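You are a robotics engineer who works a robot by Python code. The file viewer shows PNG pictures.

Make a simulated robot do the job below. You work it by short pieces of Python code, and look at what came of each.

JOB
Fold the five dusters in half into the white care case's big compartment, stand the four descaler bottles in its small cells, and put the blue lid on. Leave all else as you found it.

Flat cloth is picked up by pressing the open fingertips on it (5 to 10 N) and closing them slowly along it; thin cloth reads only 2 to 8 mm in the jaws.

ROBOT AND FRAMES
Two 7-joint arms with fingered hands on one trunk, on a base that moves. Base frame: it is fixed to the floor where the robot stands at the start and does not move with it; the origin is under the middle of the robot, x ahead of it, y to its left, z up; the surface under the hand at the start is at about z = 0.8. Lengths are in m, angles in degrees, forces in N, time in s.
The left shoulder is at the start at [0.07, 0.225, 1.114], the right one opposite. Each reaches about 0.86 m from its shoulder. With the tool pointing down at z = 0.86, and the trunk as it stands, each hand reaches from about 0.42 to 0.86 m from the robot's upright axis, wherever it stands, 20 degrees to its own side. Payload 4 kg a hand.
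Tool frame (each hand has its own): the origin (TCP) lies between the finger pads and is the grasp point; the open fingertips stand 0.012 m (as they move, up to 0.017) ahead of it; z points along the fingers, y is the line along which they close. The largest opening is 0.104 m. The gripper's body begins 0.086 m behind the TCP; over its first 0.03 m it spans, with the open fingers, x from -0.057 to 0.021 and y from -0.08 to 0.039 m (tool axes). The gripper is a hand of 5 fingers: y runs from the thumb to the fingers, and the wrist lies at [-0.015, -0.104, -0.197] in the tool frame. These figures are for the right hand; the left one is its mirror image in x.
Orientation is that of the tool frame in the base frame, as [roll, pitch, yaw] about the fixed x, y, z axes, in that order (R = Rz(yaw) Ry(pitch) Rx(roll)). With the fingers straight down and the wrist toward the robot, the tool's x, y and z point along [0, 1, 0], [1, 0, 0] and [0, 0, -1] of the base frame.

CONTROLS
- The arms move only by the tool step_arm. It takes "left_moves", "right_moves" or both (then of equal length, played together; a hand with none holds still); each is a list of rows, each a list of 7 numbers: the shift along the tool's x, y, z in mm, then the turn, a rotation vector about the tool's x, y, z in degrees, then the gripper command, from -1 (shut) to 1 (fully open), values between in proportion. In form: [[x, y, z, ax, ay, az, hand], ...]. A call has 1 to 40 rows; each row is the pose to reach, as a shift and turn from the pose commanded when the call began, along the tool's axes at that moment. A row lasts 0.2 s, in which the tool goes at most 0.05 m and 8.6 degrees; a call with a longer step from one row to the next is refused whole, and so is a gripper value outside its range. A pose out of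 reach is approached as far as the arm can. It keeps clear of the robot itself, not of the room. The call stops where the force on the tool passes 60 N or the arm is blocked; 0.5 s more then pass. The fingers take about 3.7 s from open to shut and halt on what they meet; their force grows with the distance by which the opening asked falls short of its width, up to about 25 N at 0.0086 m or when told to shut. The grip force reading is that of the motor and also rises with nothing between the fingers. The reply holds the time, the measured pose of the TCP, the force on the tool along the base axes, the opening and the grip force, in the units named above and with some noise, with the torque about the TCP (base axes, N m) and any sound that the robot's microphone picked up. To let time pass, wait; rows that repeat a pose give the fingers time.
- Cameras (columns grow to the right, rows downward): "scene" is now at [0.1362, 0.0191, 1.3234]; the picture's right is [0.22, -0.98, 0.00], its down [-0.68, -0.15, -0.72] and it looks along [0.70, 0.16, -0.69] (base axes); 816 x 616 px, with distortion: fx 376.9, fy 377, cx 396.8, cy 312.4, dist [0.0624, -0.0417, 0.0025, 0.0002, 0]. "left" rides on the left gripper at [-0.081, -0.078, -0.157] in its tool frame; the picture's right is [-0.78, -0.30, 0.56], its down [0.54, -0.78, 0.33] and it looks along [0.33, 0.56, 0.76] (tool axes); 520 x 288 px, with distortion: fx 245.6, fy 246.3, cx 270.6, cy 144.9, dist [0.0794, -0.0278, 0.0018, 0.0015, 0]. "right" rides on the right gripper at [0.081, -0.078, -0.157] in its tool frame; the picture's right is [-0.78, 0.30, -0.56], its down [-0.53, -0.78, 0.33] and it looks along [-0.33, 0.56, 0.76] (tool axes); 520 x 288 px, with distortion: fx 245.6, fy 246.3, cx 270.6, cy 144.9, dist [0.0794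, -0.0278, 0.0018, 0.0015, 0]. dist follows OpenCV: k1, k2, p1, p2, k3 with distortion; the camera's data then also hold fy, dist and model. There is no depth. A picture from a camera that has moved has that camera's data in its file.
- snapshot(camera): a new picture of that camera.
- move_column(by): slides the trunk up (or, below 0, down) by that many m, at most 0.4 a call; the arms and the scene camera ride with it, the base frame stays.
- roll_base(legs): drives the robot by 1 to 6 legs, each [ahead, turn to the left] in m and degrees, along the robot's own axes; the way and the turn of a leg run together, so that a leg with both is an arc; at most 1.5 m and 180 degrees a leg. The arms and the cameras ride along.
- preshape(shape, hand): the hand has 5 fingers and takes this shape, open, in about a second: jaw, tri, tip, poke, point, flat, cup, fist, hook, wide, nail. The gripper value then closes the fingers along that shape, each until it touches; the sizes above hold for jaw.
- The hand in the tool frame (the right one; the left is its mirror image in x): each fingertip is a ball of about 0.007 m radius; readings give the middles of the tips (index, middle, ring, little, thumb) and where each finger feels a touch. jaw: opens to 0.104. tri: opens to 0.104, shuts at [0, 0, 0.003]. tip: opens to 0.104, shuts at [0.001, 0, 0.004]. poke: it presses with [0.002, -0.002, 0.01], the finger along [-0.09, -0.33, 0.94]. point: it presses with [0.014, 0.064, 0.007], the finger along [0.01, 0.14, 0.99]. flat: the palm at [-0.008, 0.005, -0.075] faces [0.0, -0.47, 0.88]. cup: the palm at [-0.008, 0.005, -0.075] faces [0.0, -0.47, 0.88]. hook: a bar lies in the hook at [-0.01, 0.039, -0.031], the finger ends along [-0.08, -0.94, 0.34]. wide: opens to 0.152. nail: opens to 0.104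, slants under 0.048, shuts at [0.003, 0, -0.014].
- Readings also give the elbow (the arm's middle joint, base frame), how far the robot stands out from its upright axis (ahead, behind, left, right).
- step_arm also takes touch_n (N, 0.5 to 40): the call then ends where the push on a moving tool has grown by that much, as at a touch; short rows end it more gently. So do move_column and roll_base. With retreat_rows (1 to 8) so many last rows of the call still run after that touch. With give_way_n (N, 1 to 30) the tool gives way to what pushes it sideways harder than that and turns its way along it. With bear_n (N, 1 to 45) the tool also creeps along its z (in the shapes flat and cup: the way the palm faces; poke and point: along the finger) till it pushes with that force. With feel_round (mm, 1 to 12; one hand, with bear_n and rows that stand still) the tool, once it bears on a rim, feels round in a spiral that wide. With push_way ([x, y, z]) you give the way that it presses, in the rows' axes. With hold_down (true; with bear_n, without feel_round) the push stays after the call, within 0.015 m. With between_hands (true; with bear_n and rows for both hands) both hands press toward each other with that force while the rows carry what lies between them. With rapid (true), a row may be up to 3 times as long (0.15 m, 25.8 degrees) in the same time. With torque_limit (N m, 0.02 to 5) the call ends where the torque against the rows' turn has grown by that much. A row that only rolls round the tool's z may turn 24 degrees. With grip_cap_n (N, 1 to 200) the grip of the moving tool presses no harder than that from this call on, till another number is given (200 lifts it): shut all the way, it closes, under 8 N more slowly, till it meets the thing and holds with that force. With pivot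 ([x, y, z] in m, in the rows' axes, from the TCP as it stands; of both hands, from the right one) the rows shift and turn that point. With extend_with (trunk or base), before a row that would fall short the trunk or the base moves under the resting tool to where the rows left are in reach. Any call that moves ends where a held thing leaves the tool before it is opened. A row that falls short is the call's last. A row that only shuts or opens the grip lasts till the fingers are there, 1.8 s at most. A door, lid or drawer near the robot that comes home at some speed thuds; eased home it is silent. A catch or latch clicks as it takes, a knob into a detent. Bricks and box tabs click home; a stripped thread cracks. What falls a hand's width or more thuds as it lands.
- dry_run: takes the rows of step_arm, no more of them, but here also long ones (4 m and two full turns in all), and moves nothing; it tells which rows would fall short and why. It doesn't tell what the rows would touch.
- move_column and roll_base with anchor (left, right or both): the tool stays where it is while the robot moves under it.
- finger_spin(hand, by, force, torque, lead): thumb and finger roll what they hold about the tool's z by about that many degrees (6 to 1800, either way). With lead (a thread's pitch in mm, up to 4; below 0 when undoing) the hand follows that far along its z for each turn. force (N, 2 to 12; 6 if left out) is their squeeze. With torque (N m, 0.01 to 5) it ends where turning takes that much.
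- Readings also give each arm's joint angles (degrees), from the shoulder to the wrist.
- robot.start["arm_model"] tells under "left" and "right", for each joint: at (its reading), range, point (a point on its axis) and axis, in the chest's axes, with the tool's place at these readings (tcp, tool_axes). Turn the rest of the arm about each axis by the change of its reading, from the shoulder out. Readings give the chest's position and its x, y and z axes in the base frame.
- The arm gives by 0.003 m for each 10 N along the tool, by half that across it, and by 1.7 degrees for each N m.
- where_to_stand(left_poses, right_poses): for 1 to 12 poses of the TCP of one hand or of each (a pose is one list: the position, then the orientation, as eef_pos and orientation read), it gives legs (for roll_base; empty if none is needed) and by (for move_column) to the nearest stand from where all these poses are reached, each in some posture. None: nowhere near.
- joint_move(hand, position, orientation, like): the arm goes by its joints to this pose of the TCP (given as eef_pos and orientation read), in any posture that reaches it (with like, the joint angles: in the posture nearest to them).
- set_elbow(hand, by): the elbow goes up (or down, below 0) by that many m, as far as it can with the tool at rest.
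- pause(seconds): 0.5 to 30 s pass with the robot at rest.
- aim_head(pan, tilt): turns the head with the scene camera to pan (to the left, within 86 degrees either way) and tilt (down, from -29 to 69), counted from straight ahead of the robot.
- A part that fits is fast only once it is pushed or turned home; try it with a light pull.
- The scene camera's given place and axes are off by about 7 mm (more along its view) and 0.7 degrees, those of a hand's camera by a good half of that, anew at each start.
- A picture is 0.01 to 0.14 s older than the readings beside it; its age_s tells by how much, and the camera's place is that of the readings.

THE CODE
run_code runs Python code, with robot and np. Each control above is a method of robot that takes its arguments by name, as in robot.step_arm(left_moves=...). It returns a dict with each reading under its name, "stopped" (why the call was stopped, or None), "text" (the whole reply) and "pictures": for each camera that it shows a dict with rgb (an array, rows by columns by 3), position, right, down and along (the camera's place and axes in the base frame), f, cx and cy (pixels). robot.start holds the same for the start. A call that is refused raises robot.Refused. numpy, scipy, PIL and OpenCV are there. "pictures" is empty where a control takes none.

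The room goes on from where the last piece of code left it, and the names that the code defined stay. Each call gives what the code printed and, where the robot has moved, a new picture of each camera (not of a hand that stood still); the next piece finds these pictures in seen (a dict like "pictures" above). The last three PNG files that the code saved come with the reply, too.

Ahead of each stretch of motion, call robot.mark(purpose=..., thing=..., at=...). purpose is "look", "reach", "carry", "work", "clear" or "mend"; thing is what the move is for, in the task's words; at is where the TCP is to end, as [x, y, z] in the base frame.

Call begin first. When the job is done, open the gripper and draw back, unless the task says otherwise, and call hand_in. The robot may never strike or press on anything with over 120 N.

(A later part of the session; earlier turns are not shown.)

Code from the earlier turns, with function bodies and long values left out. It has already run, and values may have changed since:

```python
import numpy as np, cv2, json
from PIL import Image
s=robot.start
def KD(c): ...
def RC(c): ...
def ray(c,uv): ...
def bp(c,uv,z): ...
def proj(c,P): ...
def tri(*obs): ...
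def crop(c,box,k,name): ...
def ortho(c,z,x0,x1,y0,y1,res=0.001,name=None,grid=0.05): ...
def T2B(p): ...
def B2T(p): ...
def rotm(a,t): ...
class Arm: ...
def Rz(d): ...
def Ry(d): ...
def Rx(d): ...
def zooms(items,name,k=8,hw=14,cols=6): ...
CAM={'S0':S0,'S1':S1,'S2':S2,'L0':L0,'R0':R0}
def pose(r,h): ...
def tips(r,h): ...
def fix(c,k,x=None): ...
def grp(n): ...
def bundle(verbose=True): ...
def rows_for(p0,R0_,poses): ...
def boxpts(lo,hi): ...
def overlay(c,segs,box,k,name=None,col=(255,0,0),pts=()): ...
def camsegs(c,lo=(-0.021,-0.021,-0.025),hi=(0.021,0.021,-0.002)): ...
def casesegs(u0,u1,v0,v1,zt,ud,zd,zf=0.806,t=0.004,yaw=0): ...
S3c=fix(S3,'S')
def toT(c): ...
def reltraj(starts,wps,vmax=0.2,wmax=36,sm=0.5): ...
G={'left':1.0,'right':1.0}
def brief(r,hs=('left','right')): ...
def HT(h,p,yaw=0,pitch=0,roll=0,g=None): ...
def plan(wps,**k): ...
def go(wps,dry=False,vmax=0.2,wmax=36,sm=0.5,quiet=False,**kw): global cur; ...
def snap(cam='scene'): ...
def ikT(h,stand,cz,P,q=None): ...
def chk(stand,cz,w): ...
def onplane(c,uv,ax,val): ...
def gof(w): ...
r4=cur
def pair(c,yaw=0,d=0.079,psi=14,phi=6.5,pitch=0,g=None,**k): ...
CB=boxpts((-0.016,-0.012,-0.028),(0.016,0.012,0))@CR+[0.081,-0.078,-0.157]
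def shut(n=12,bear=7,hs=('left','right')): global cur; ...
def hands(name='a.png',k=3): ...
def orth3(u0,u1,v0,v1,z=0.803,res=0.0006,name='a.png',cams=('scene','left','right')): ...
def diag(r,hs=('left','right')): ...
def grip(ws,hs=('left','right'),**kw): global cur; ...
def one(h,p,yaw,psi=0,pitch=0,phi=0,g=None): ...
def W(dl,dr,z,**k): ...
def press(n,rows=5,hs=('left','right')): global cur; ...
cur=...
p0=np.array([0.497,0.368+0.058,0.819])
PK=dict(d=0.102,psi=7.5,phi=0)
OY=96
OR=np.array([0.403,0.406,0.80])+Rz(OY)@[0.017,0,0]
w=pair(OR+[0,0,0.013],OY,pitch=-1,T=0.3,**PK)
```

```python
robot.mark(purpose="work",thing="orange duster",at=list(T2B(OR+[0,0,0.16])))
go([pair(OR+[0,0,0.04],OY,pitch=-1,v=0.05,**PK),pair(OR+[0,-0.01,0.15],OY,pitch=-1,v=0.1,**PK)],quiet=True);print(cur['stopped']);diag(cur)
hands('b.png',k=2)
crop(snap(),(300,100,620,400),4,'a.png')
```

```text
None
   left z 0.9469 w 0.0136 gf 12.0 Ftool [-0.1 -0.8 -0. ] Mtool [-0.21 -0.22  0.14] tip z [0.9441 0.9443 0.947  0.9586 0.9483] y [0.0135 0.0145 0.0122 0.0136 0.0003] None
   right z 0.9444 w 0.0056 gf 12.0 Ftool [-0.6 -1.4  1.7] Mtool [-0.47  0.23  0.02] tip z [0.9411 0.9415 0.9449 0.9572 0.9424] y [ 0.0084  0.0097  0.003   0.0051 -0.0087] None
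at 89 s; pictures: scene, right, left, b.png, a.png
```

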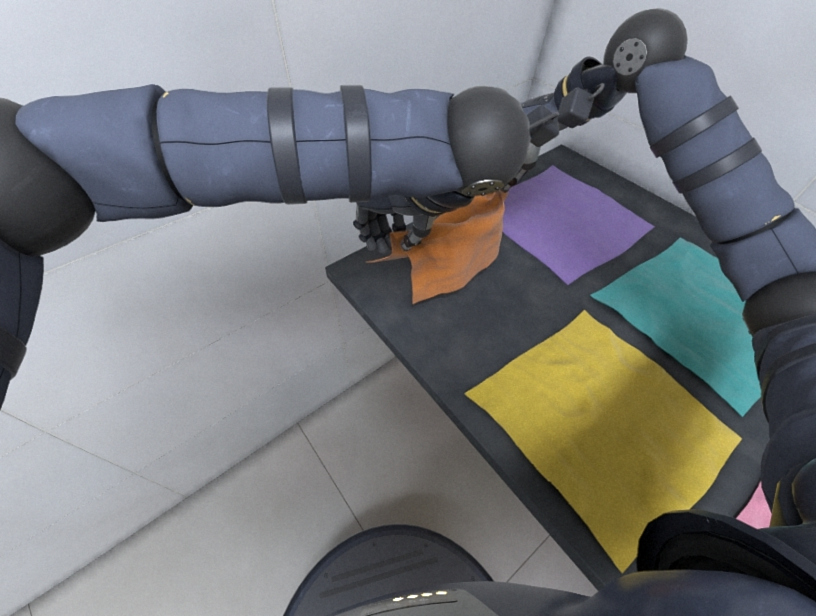

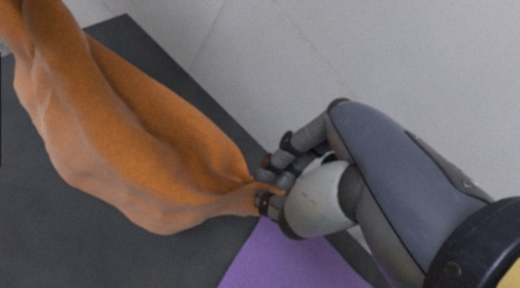

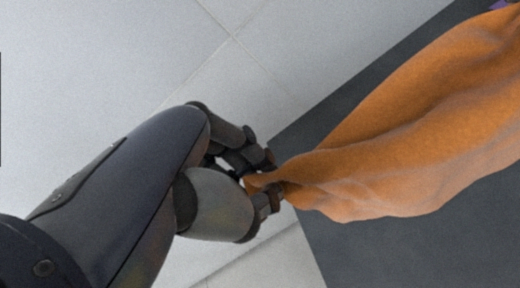

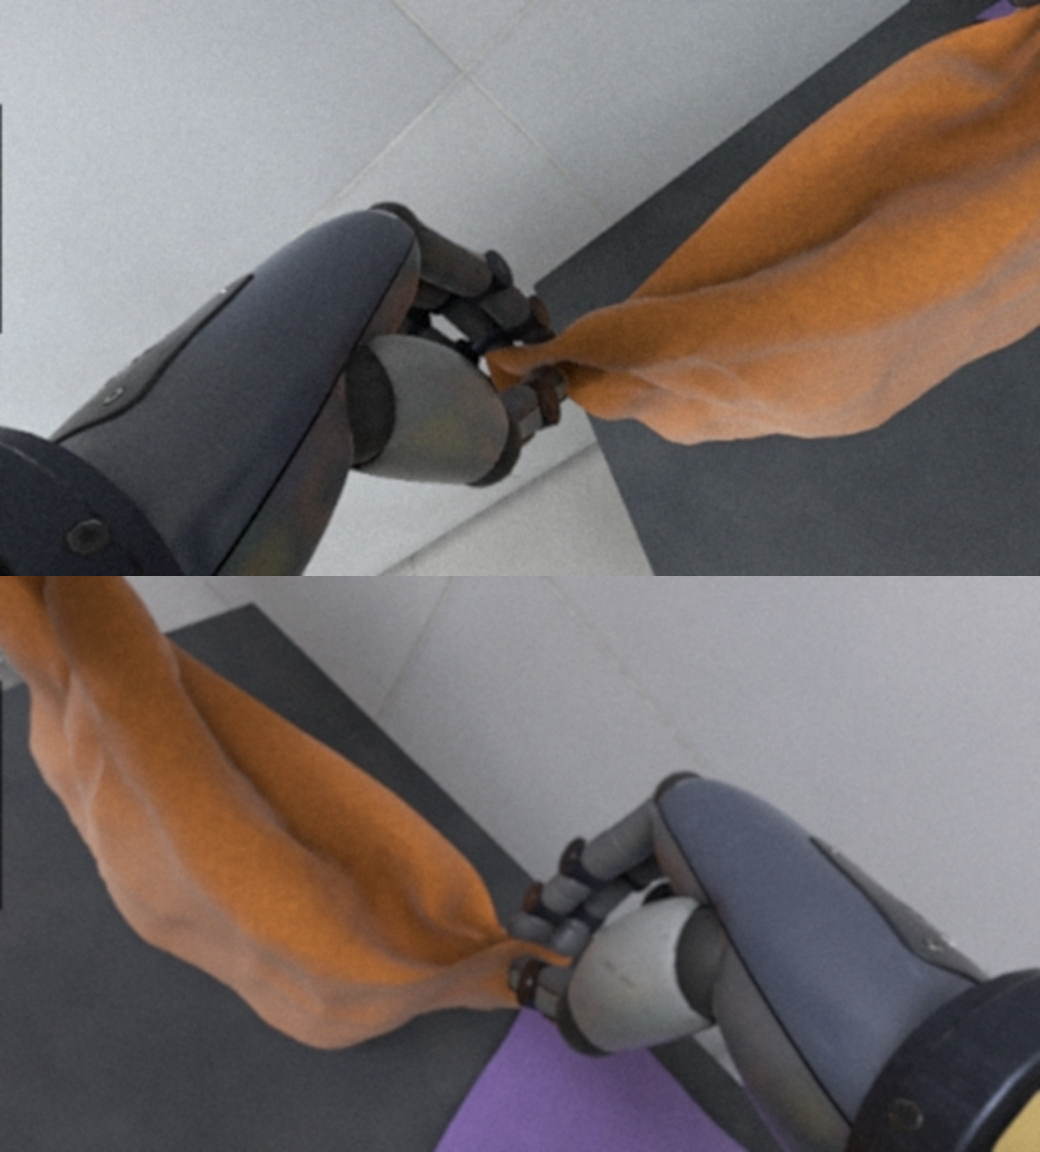

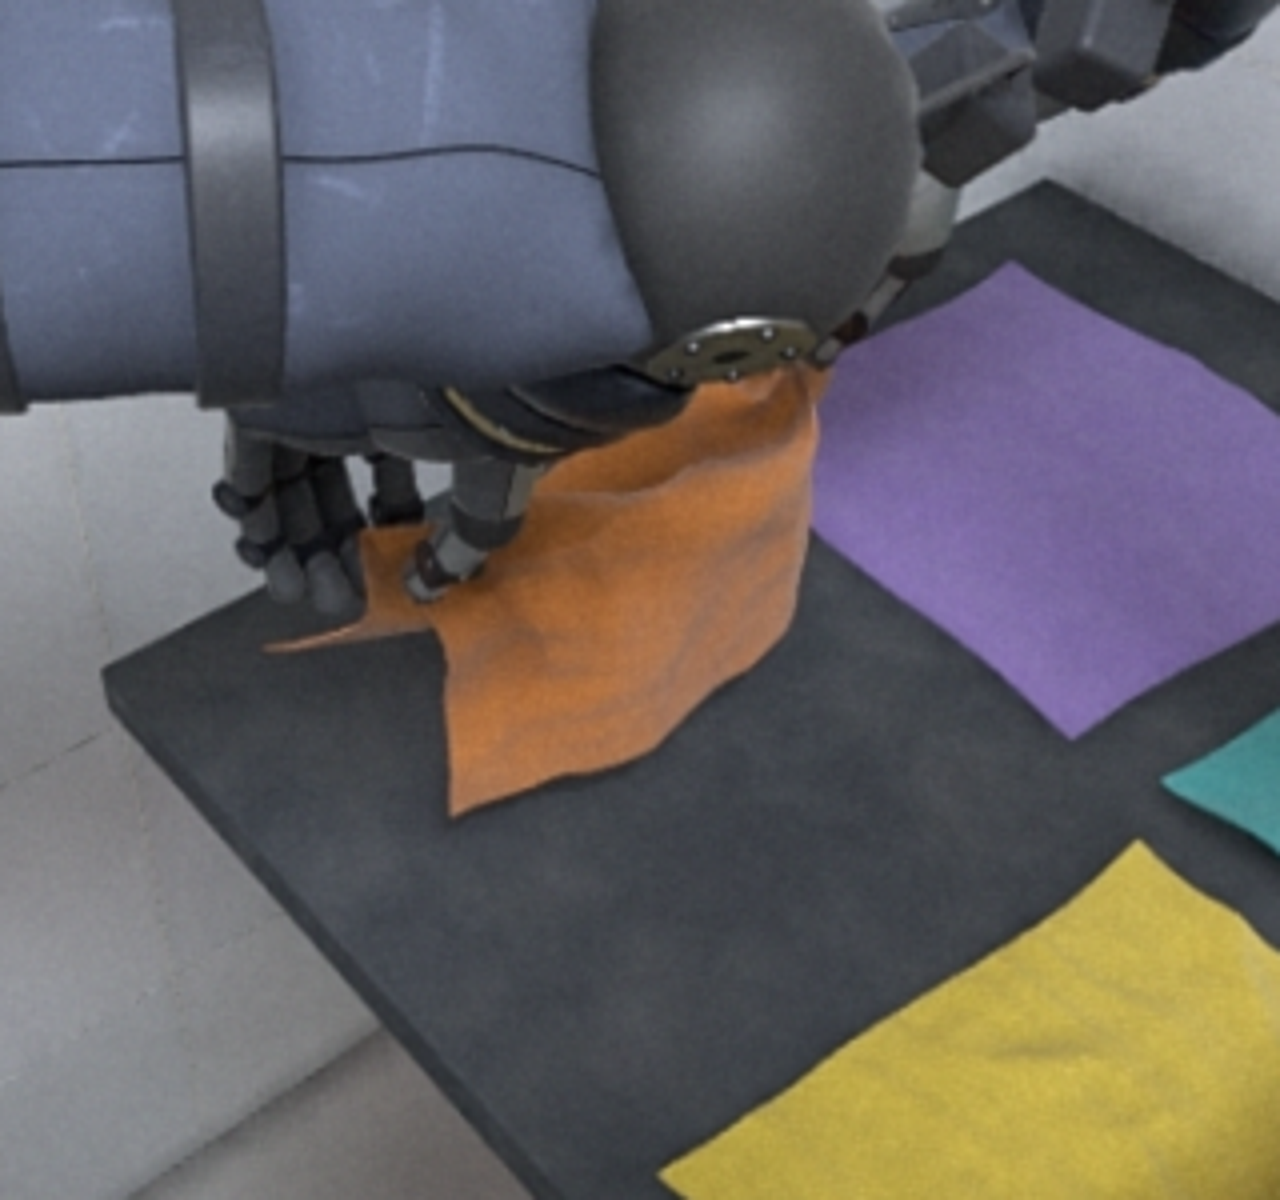

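```python
def hand_sph(w):
    a=w/2;S=[]
    for x,dz in((0.008,0),(-0.011,0),(-0.028,-0.003),(-0.045,-0.012)):
        ch=[(x,0.018,-0.072,0.012),(x,0.038+0.35*a,-0.034+dz*0.6,0.0105),(x,0.026+0.7*a,-0.010+dz,0.0095),(x,0.007+a,0.004+dz,0.008)]
        for p,q in zip(ch,ch[1:]): S+=list(np.linspace(p,q,4))
    for x in(0.004,-0.02,-0.041): S+=list(np.linspace((x,0.012,-0.078,0.016),(x,-0.04,-0.12,0.017),4))
    ch=[(0,-0.008-a,0.003,0.009),(0,-0.026-0.7*a,-0.014,0.011),(0,-0.034-0.4*a,-0.046,0.014),(0,-0.028,-0.088,0.019)]
    for p,q in zip(ch,ch[1:]): S+=list(np.linspace(p,q,4))
    for t in np.linspace(0,2*np.pi,16,endpoint=False):
        S.append(np.r_[np.array([-0.015,-0.06,-0.138])+0.03*(np.cos(t)*np.array([1,0,0])+np.sin(t)*np.array([0,0.8,-0.6])),0.01])
    S.append((-0.015,-0.104,-0.197,0.045))
    for p in (CB-CB.mean(0))*0.6+CB.mean(0): S.append(np.r_[p,0.008])
    return np.array(S)
def sph_world(h,p,R,w):
    S=hand_sph(w).copy()
    if h=='left':S[:,0]*=-1
    return p+S[:,:3]@R.T,S[:,3]
def draw_hand(c,r,hs,box,k):
    t=overlay(c,[],box,k);o=t.copy()
    for h in hs:
        P,rad=sph_world(h,*pose(r,h),r[h+'_grip_width'])
        q=(proj(c,P)-box[:2])*k;dd=(P-c['position'])@RC(c)[:,2]
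        for a,b,z in zip(q,rad,dd): cv2.circle(o,(int(a[0]),int(a[1])),int(b/z*c['f']*k),(255,0,0),1,cv2.LINE_AA)
    return cv2.addWeighted(t,0.5,o,0.5,0)
a=draw_hand(S3c,s,['left'],(656,0,816,270),4);b=draw_hand(fix(CAM['S4'],'S'),r4,['right'],(460,0,720,270),4)
Image.fromarray(np.hstack([a,b])).save('a.png')
CASE=dict(u0=0.307,u1=0.555,v0=-0.656,v1=-0.356,zt=0.917,ud=0.482,zd=0.868,zf=0.804)
def case_boxes():
    c=CASE;t=0.004
    return {'near':((c['u0'],c['v0'],0.8),(c['u0']+t,c['v1'],c['zt'])),'far':((c['u1']-t,c['v0'],0.8),(c['u1'],c['v1'],c['zt'])),
     'R':((c['u0'],c['v0'],0.8),(c['u1'],c['v0']+t,c['zt'])),'L':((c['u0'],c['v1']-t,0.8),(c['u1'],c['v1'],c['zt'])),
     'div':((c['ud'],c['v0'],0.8),(c['ud']+t,c['v1'],c['zd'])),'floor':((c['u0'],c['v0'],0.79),(c['u1'],c['v1'],c['zf']))}
def clear(w,wd=0.01,boxes=None):
    out={};PP={}
    for h in('left','right'):
        if h not in w: continue
        P,rad=sph_world(h,w[h][0],w[h][1],wd);P=B2T(P);PP[h]=(P,rad)
        for n,(lo,hi) in (boxes or case_boxes()).items():
            d=np.linalg.norm(np.maximum(np.maximum(np.array(lo)-P,P-np.array(hi)),0),axis=1)-rad
            out[n]=min(out.get(n,9),d.min())
    if len(PP)==2:
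        (A,ra),(B,rb)=PP.values();out['hands']=(np.linalg.norm(A[:,None]-B[None],axis=2)-ra[:,None]-rb[None]).min()
    return {k:int(round(v*1000)) for k,v in out.items()}
for d,psi,phi in((0.102,7.5,0),(0.097,20,-5),(0.097,25,-10),(0.097,30,-14),(0.09,22,-6)):
    for p,pit in(([0.39,-0.506,0.85],-12),([0.38,-0.506,0.85],0),([0.40,-0.506,0.84],-15)):
        print(d,psi,phi,p,pit,clear(pair(p,0,d=d,psi=psi,phi=phi,pitch=pit),0.035))
```

```text
0.102 7.5 0 [0.39, -0.506, 0.85] -12 {'near': 15, 'far': 111, 'R': -9, 'L': -9, 'div': 45, 'floor': 29, 'hands': 13}
0.102 7.5 0 [0.38, -0.506, 0.85] 0 {'near': 14, 'far': 111, 'R': -9, 'L': -9, 'div': 47, 'floor': 34, 'hands': 13}
0.102 7.5 0 [0.4, -0.506, 0.84] -15 {'near': 14, 'far': 103, 'R': -10, 'L': -10, 'div': 36, 'floor': 18, 'hands': 13}
0.097 20 -5 [0.39, -0.506, 0.85] -12 {'near': 14, 'far': 105, 'R': 8, 'L': 8, 'div': 42, 'floor': 29, 'hands': 23}
0.097 20 -5 [0.38, -0.506, 0.85] 0 {'near': 15, 'far': 105, 'R': 8, 'L': 8, 'div': 42, 'floor': 33, 'hands': 23}
0.097 20 -5 [0.4, -0.506, 0.84] -15 {'near': 14, 'far': 98, 'R': 6, 'L': 6, 'div': 32, 'floor': 18, 'hands': 23}
0.097 25 -10 [0.39, -0.506, 0.85] -12 {'near': 13, 'far': 106, 'R': 12, 'L': 12, 'div': 43, 'floor': 29, 'hands': 20}
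0.097 25 -10 [0.38, -0.506, 0.85] 0 {'near': 14, 'far': 105, 'R': 12, 'L': 12, 'div': 42, 'floor': 33, 'hands': 20}
0.097 25 -10 [0.4, -0.506, 0.84] -15 {'near': 11, 'far': 99, 'R': 12, 'L': 12, 'div': 32, 'floor': 18, 'hands': 20}
0.097 30 -14 [0.39, -0.506, 0.85] -12 {'near': 10, 'far': 107, 'R': 17, 'L': 17, 'div': 43, 'floor': 30, 'hands': 27}
0.097 30 -14 [0.38, -0.506, 0.85] 0 {'near': 14, 'far': 105, 'R': 17, 'L': 17, 'div': 42, 'floor': 32, 'hands': 27}
0.097 30 -14 [0.4, -0.506, 0.84] -15 {'near': 6, 'far': 99, 'R': 17, 'L': 17, 'div': 34, 'floor': 19, 'hands': 27}
0.09 22 -6 [0.39, -0.506, 0.85] -12 {'near': 14, 'far': 105, 'R': 16, 'L': 16, 'div': 41, 'floor': 29, 'hands': 13}
0.09 22 -6 [0.38, -0.506, 0.85] 0 {'near': 15, 'far': 104, 'R': 16, 'L': 16, 'div': 41, 'floor': 33, 'hands': 13}
0.09 22 -6 [0.4, -0.506, 0.84] -15 {'near': 14, 'far': 98, 'R': 14, 'L': 14, 'div': 31, 'floor': 18, 'hands': 13}
at 89 s; pictures: a.png
```

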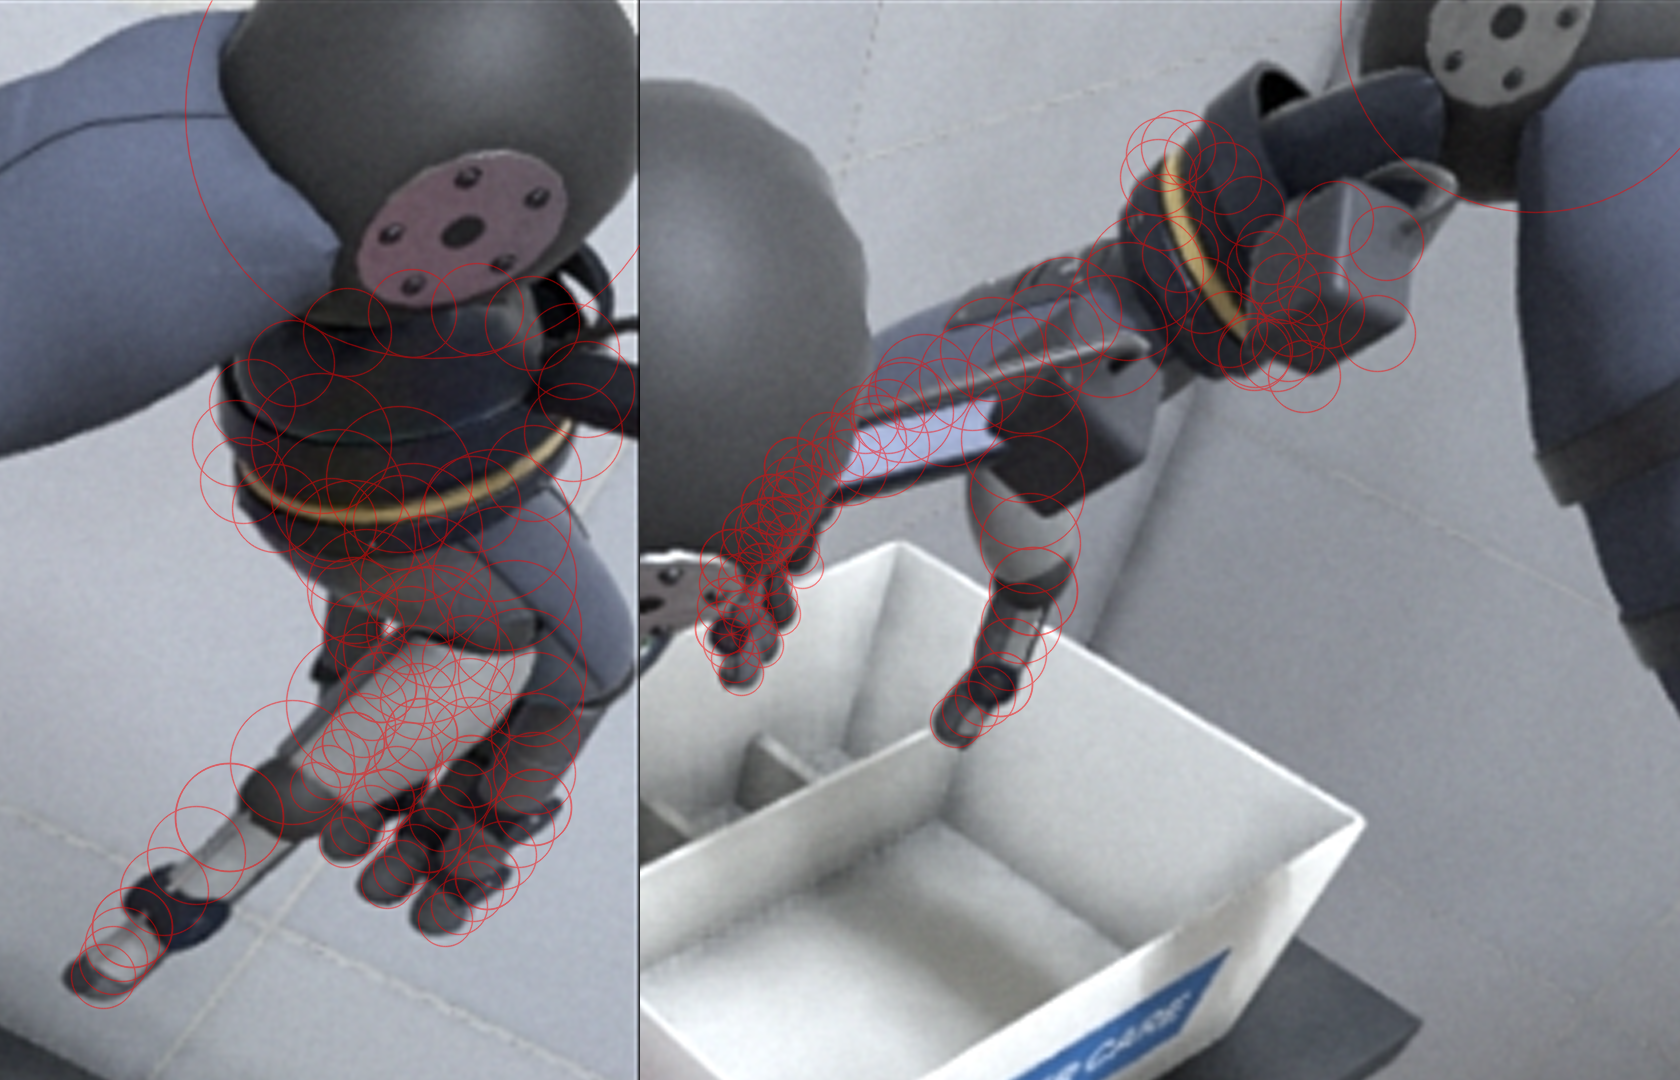

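```python
robot.mark(purpose="carry",thing="orange duster",at=list(T2B([0.39,-0.506,0.85])))
PL=dict(d=0.097,psi=24,phi=-9)
go([pair([0.385,0.41,1.06],90,**PL)],vmax=0.12,quiet=True);print(cur['stopped']);diag(cur)
cur=robot.roll_base(legs=[[-0.29,0],[0,-84]])
brief(cur)
```

```text
None
   left z 1.0596 w 0.0136 gf 12.4 Ftool [0.1 0.3 1.8] Mtool [-0.14 -0.51  0.1 ] tip z [1.0557 1.0587 1.064  1.0779 1.0606] y [0.0135 0.0145 0.0122 0.0136 0.0003] None
   right z 1.0603 w 0.0056 gf 12.2 Ftool [ 1.4 -0.   0.9] Mtool [-0.18 -0.17 -0.1 ] tip z [1.0557 1.0591 1.065  1.0797 1.0589] y [ 0.0084  0.0097  0.003   0.0051 -0.0081] None
t 97.0 stopped None base [-0.113 -0.275] -18.1 chest 1.1148
  left [ 0.3173 -0.5307  1.0599] rpy(T) [  9.1   0.1 -19.7] F [-0.1  0.4 -0.7] w 0.0136 gf 11.7 q [113.9, -2.6, -89.5, 87.9, 76.5, -97.0, 83.7] elb [ 0.3  -0.21  1.25]
  right [ 0.3329 -0.7245  1.0605] rpy(T) [-9.1  0.2 28.1] F [-1.4 -0.2 -0.7] w 0.0048 gf 11.9 q [67.8, 48.3, -29.2, 97.3, 76.0, -96.4, -14.1] elb [ 0.01 -0.81  1.04]
at 97 s; pictures: scene, right, left
```

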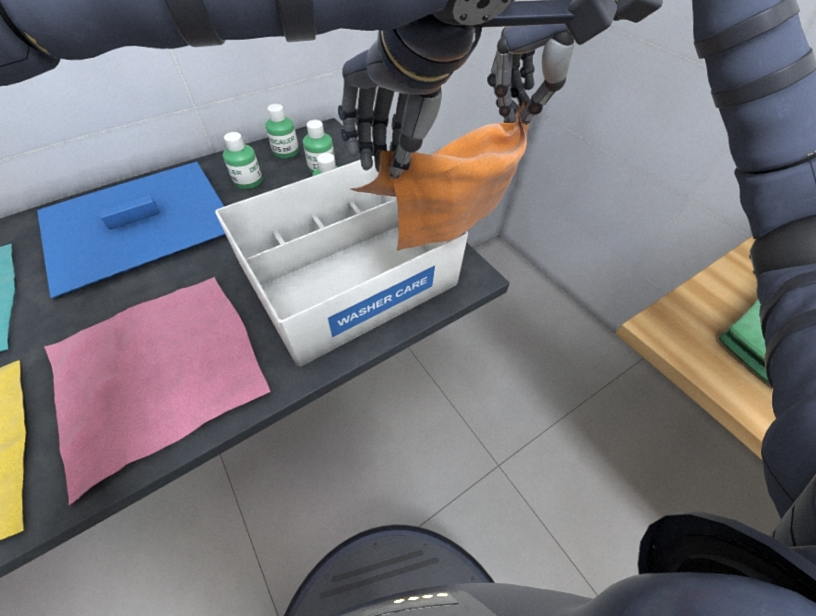

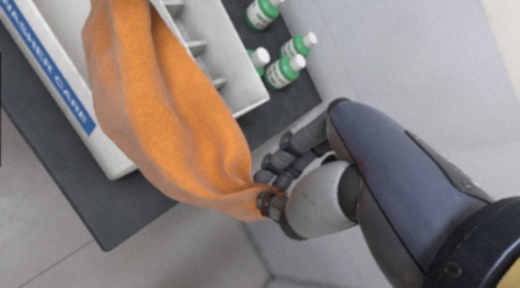

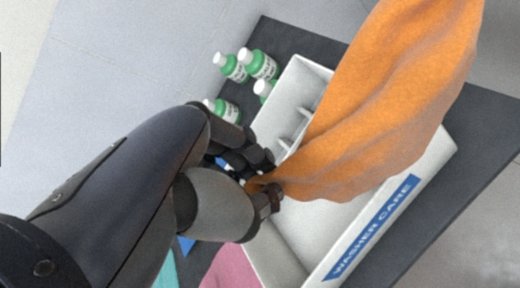

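```python
CAM['S6']=seen['scene'];CAM['L6']=seen['left'];CAM['R6']=seen['right']
c=toT(fix(seen['scene'],'S'))
pl=B2T(pose(cur,'left')[0]);pr=B2T(pose(cur,'right')[0])
for dv in(0.0,0.015,0.03):
    a=onplane(c,[(398,250),(353,190),(381,152)],1,pl[1]+dv)-pl;print(dv,a,np.linalg.norm(a,axis=1))
print(onplane(c,[(462,236),(495,205)],1,-0.63)-(pl+pr)/2,onplane(c,[(500,200),(520,165)],1,pr[1])-pr)
overlay(fix(seen['scene'],'S'),casesegs(0.307,0.555,-0.656,-0.356,0.917,0.482,0.868),(190,60,590,380),4,'a.png')
```

```text
0.0 [[-0.0119  0.     -0.11  ]
 [ 0.1076  0.     -0.0927]
 [ 0.0255  0.      0.0072]] [0.1107 0.1421 0.0265]
0.015 [[-0.0349  0.015  -0.0829]
 [ 0.0754  0.015  -0.0669]
 [-0.0004  0.015   0.0253]] [0.0912 0.1019 0.0294]
0.03 [[-0.0579  0.03   -0.0557]
 [ 0.0431  0.03   -0.0411]
 [-0.0263  0.03    0.0434]] [0.0858 0.0667 0.0589]
[[-0.0313 -0.0024 -0.1252]
 [-0.0737 -0.0024 -0.044 ]] [[-0.0097  0.     -0.1225]
 [-0.0261  0.     -0.0555]]
at 97 s; pictures: a.png
```

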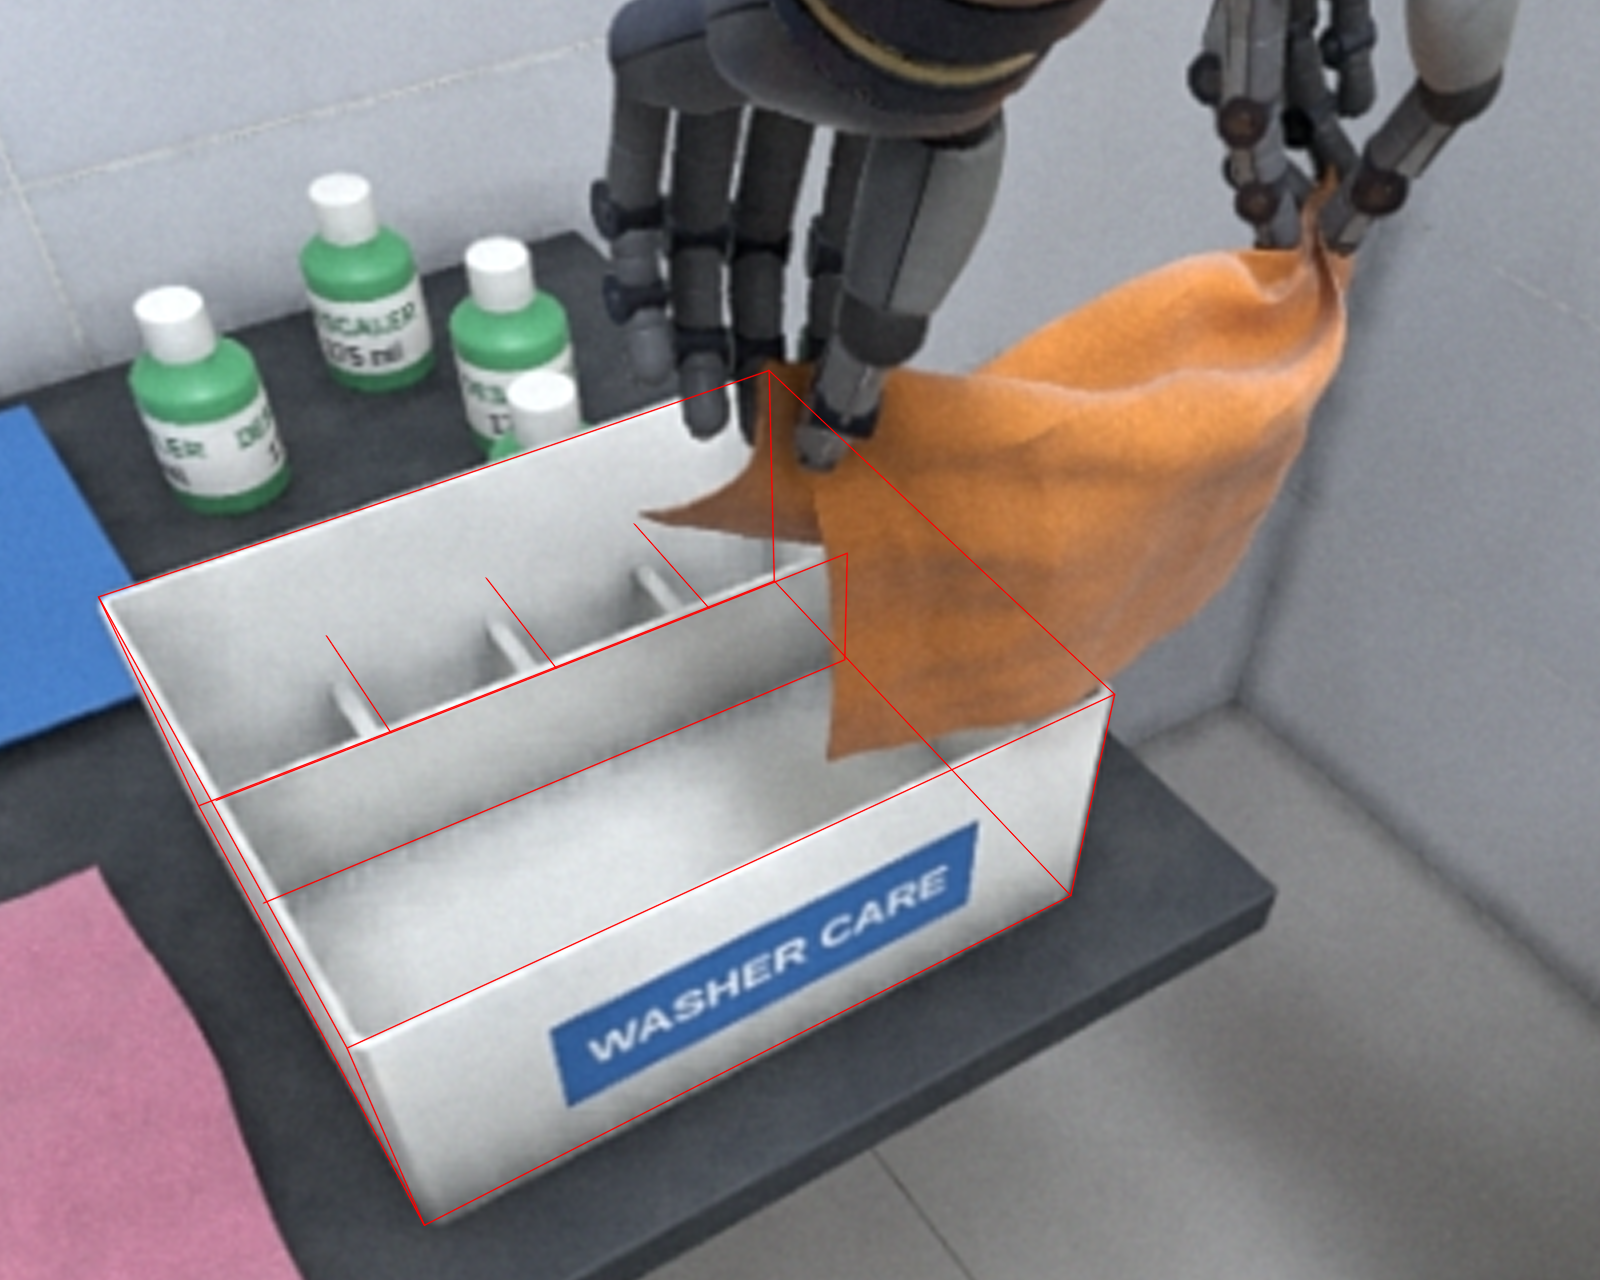

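```python
VC=-0.506
wps=[pair([0.47,VC,1.04],0,**PL),pair([0.495,VC,0.945],0,v=0.12,**PL),pair([0.455,VC,0.90],0,pitch=-4,v=0.07,**PL)]
for w in wps: print(clear(w))
go(wps,vmax=0.16)
def viewcase(name='a.png',k=4):
    c=snap();q=proj(c,T2B(boxpts((0.30,-0.66,0.8),(0.56,-0.35,0.95))))
    b=(int(q[:,0].min())-10,int(q[:,1].min())-10,int(q[:,0].max())+10,int(q[:,1].max())+10)
    overlay(c,[],b,k,name)
viewcase();hands('b.png',k=2)
```

```text
{'near': 179, 'far': 129, 'R': 119, 'L': 119, 'div': 159, 'floor': 223, 'hands': 21}
{'near': 150, 'far': 37, 'R': 34, 'L': 34, 'div': 65, 'floor': 128, 'hands': 21}
{'near': 94, 'far': 47, 'R': 6, 'L': 6, 'div': 25, 'floor': 83, 'hands': 21}
t 101.0 stopped None base [-0.113 -0.275] -18.1 chest 1.1152
  left [ 0.4551 -0.4091  0.9004] rpy(T) [ 10.7  -3.4 -24. ] F [-0.8  0.5 -1.1] w 0.0136 gf 12.3 q [97.2, 22.7, -103.0, 101.5, 52.0, -78.1, 77.5] elb [ 0.35 -0.08  1.15]
  right [ 0.455  -0.603   0.8997] rpy(T) [-10.5  -3.4  24.3] F [-1.  -0.5  0.8] w 0.0048 gf 12.1 q [57.1, 30.1, -44.6, 91.7, 50.5, -74.3, -3.2] elb [ 0.07 -0.74  0.97]
   left joints allow a turn about the tool's z of: [160.0, -140.0] | right joints allow a turn about the tool's z of: [90.0, -110.0]
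at 101 s; pictures: scene, right, left, a.png, b.png
```

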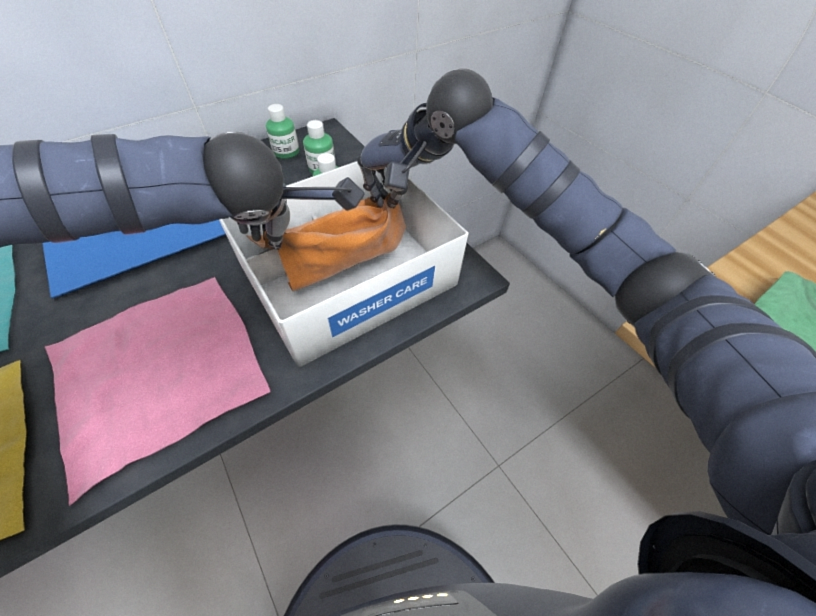

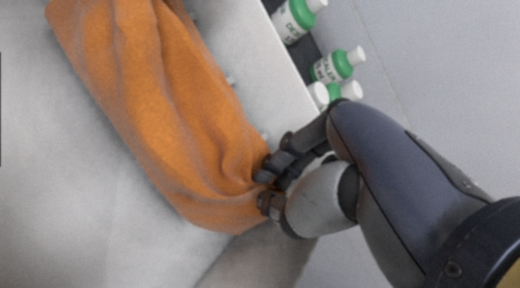

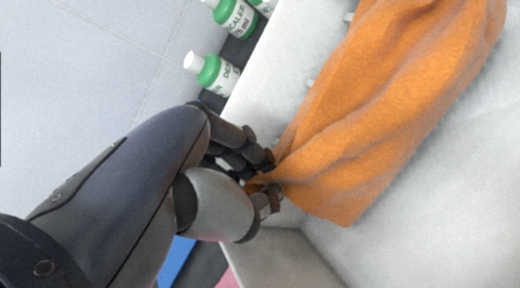

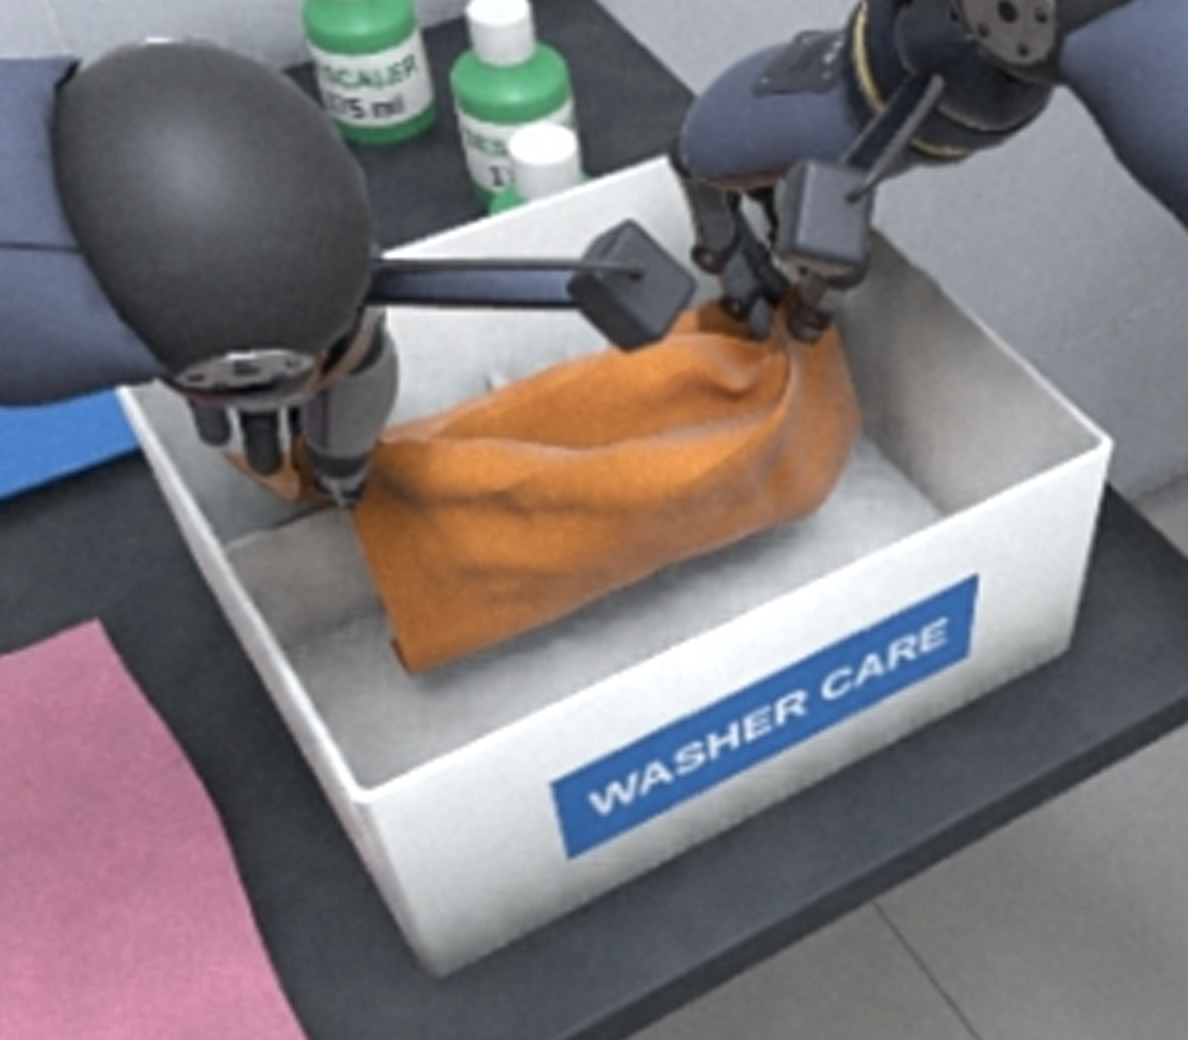

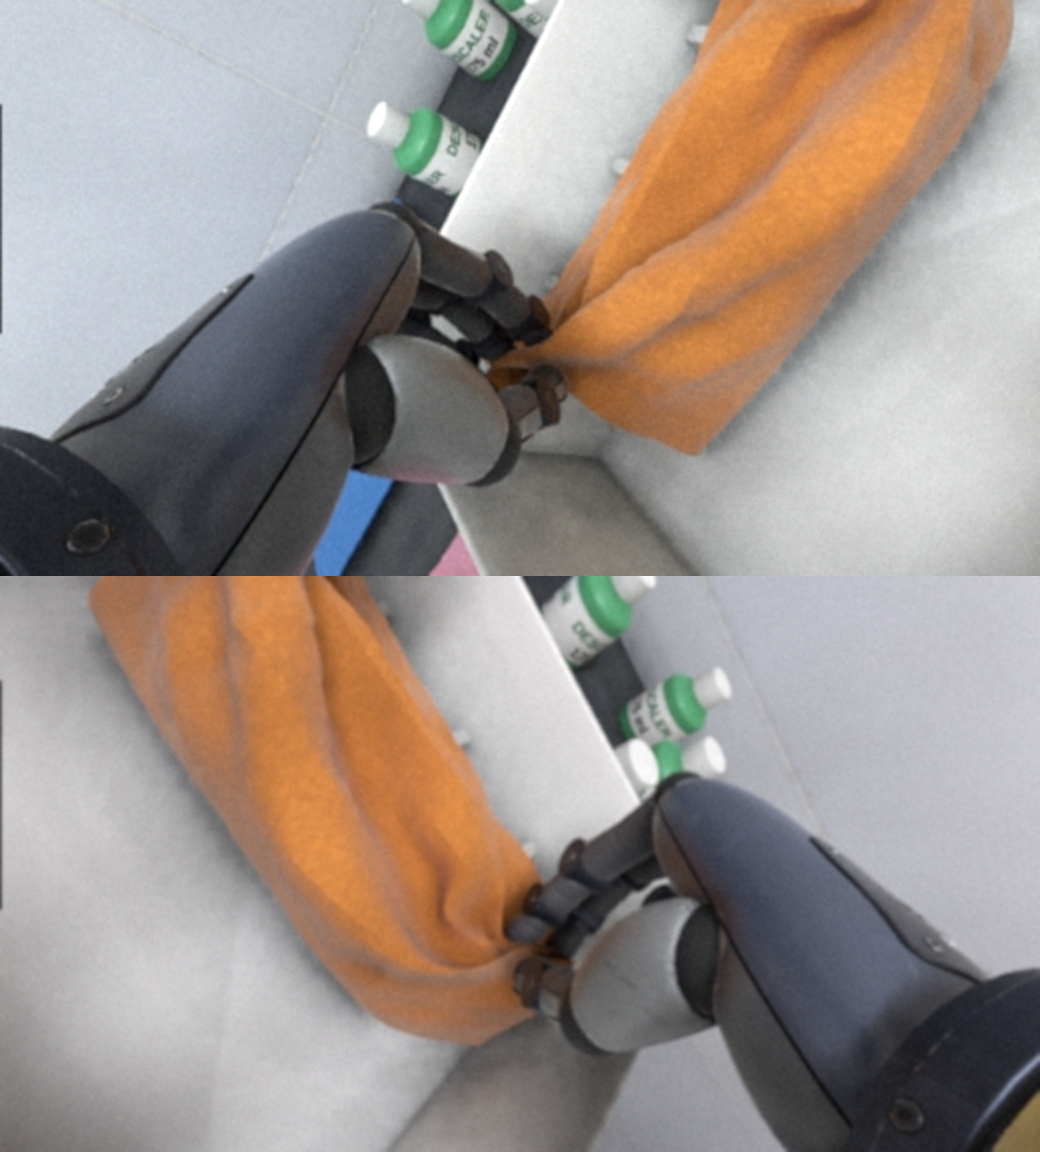

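```python
PL=dict(d=0.096,psi=27,phi=-11)
wps=[pair([0.412,VC+0.002,0.875],0,pitch=-9,**PL),pair([0.383,VC+0.002,0.852],0,pitch=-12,**PL)]
for w in wps: print(clear(w,0.035))
go(wps,vmax=0.06)
viewcase();hands('b.png',k=2)
```

```text
{'near': 40, 'far': 82, 'R': 17, 'L': 13, 'div': 32, 'floor': 56, 'hands': 23}
{'near': 5, 'far': 113, 'R': 17, 'L': 13, 'div': 50, 'floor': 31, 'hands': 23}
t 103.5 stopped None base [-0.113 -0.275] -18.1 chest 1.1167
  left [ 0.3829 -0.4076  0.8516] rpy(T) [ 16.5 -10.9 -27.7] F [-1.5  0.3 -0.4] w 0.0136 gf 11.8 q [92.4, 17.3, -110.3, 114.7, 35.9, -89.5, 93.0] elb [ 0.35 -0.11  1.12]
  right [ 0.3834 -0.5992  0.8522] rpy(T) [-16.7 -10.8  27.4] F [-1.7 -1.2  0.3] w 0.0048 gf 12.0 q [39.6, 42.2, -42.8, 112.8, 40.5, -62.2, 1.9] elb [-0.02 -0.77  0.93]
   left joints allow a turn about the tool's z of: [240.0, -90.0] | right joints allow a turn about the tool's z of: [120.0, -190.0]
at 103 s; pictures: scene, right, left, a.png, b.png
```

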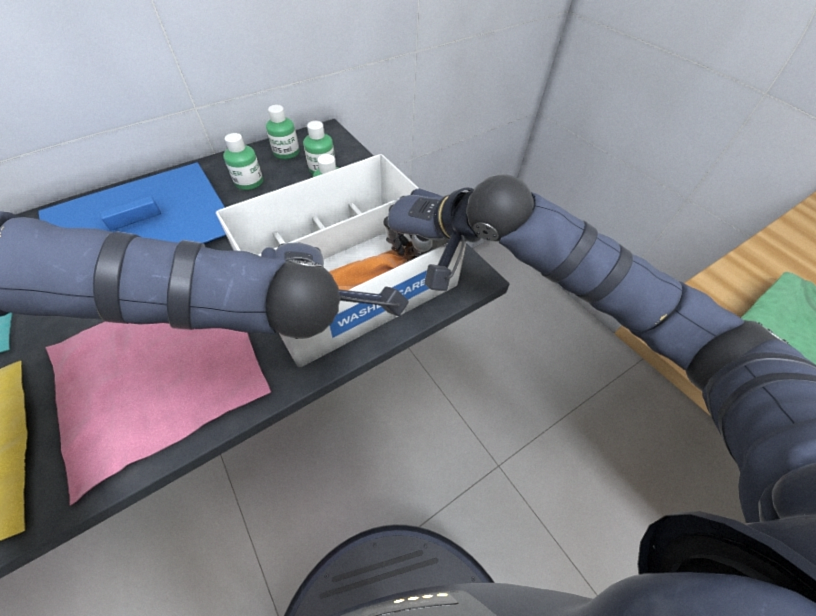

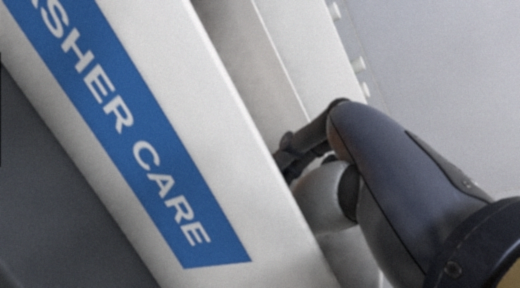

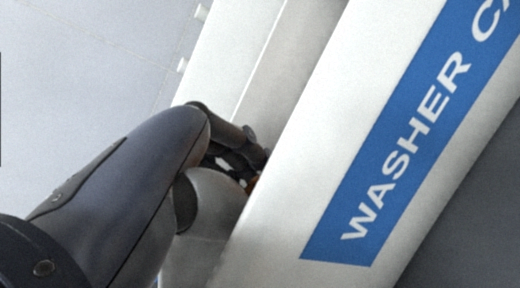

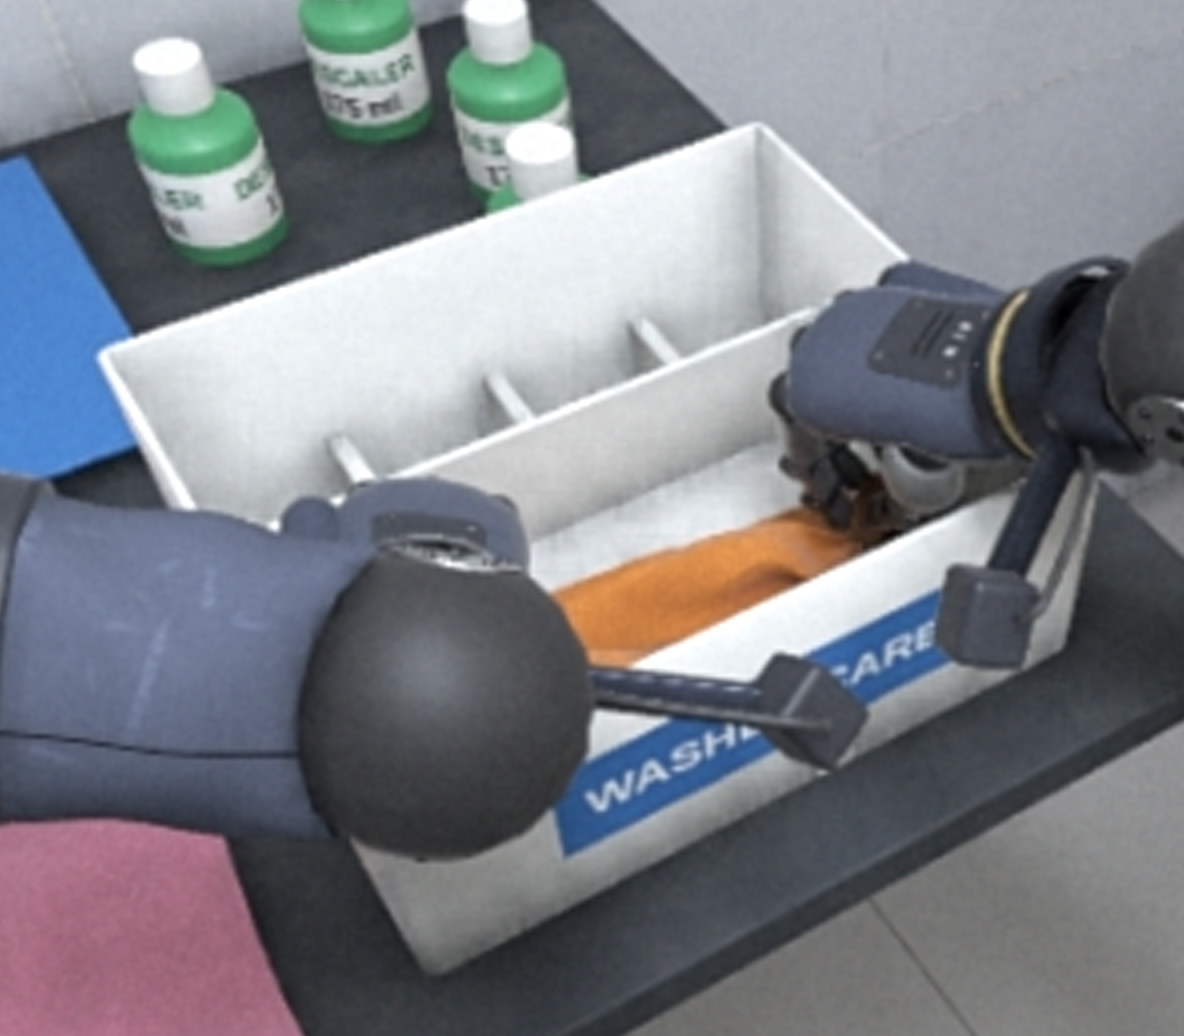

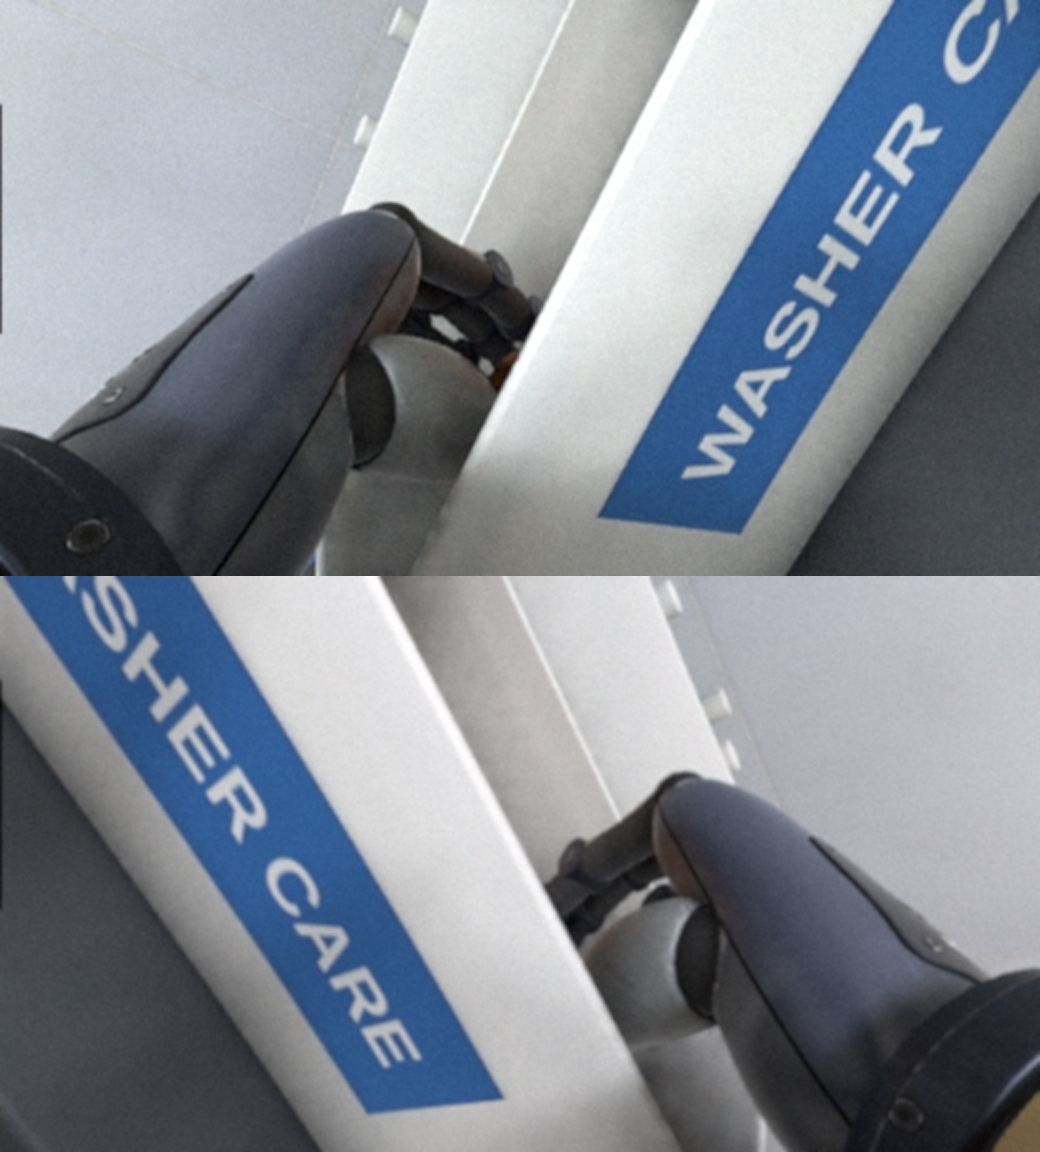

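```python
robot.mark(purpose="clear",thing="orange duster",at=list(T2B([0.41,VC,1.0])))
g=gof(0.038)
G.update(left=g,right=g)
wps=[pair([0.385,VC+0.002,0.853],0,pitch=-12,g=g,T=1.2,**PL),pair([0.392,VC+0.002,0.90],0,pitch=-6,v=0.06,**PL),pair([0.42,VC,1.02],0,g=gof(0.06),**PL)]
go(wps,vmax=0.15,sm=0.3)
viewcase();orth3(0.28,0.58,-0.68,-0.33,z=0.81,name='b.png')
```

```text
t 108.0 stopped None base [-0.113 -0.275] -18.1 chest 1.1149
  left [ 0.4203 -0.4092  1.0207] rpy(T) [ 10.8   0.  -27.1] F [-0.4  1.3 -1.1] w 0.0604 gf 0.1 q [107.2, 23.1, -92.2, 102.8, 68.3, -87.4, 67.5] elb [ 0.34 -0.07  1.21]
  right [ 0.4202 -0.6028  1.0202] rpy(T) [-10.9  -0.3  26.8] F [-1.1 -0.4 -1.9] w 0.0588 gf 0.1 q [70.5, 31.2, -42.1, 95.3, 60.7, -90.5, -1.7] elb [ 0.1  -0.75  1.03]
   left joints allow a turn about the tool's z of: [140.0, -110.0] | right joints allow a turn about the tool's z of: [180.0, -100.0]
at 108 s; pictures: scene, right, left, a.png, b.png
```

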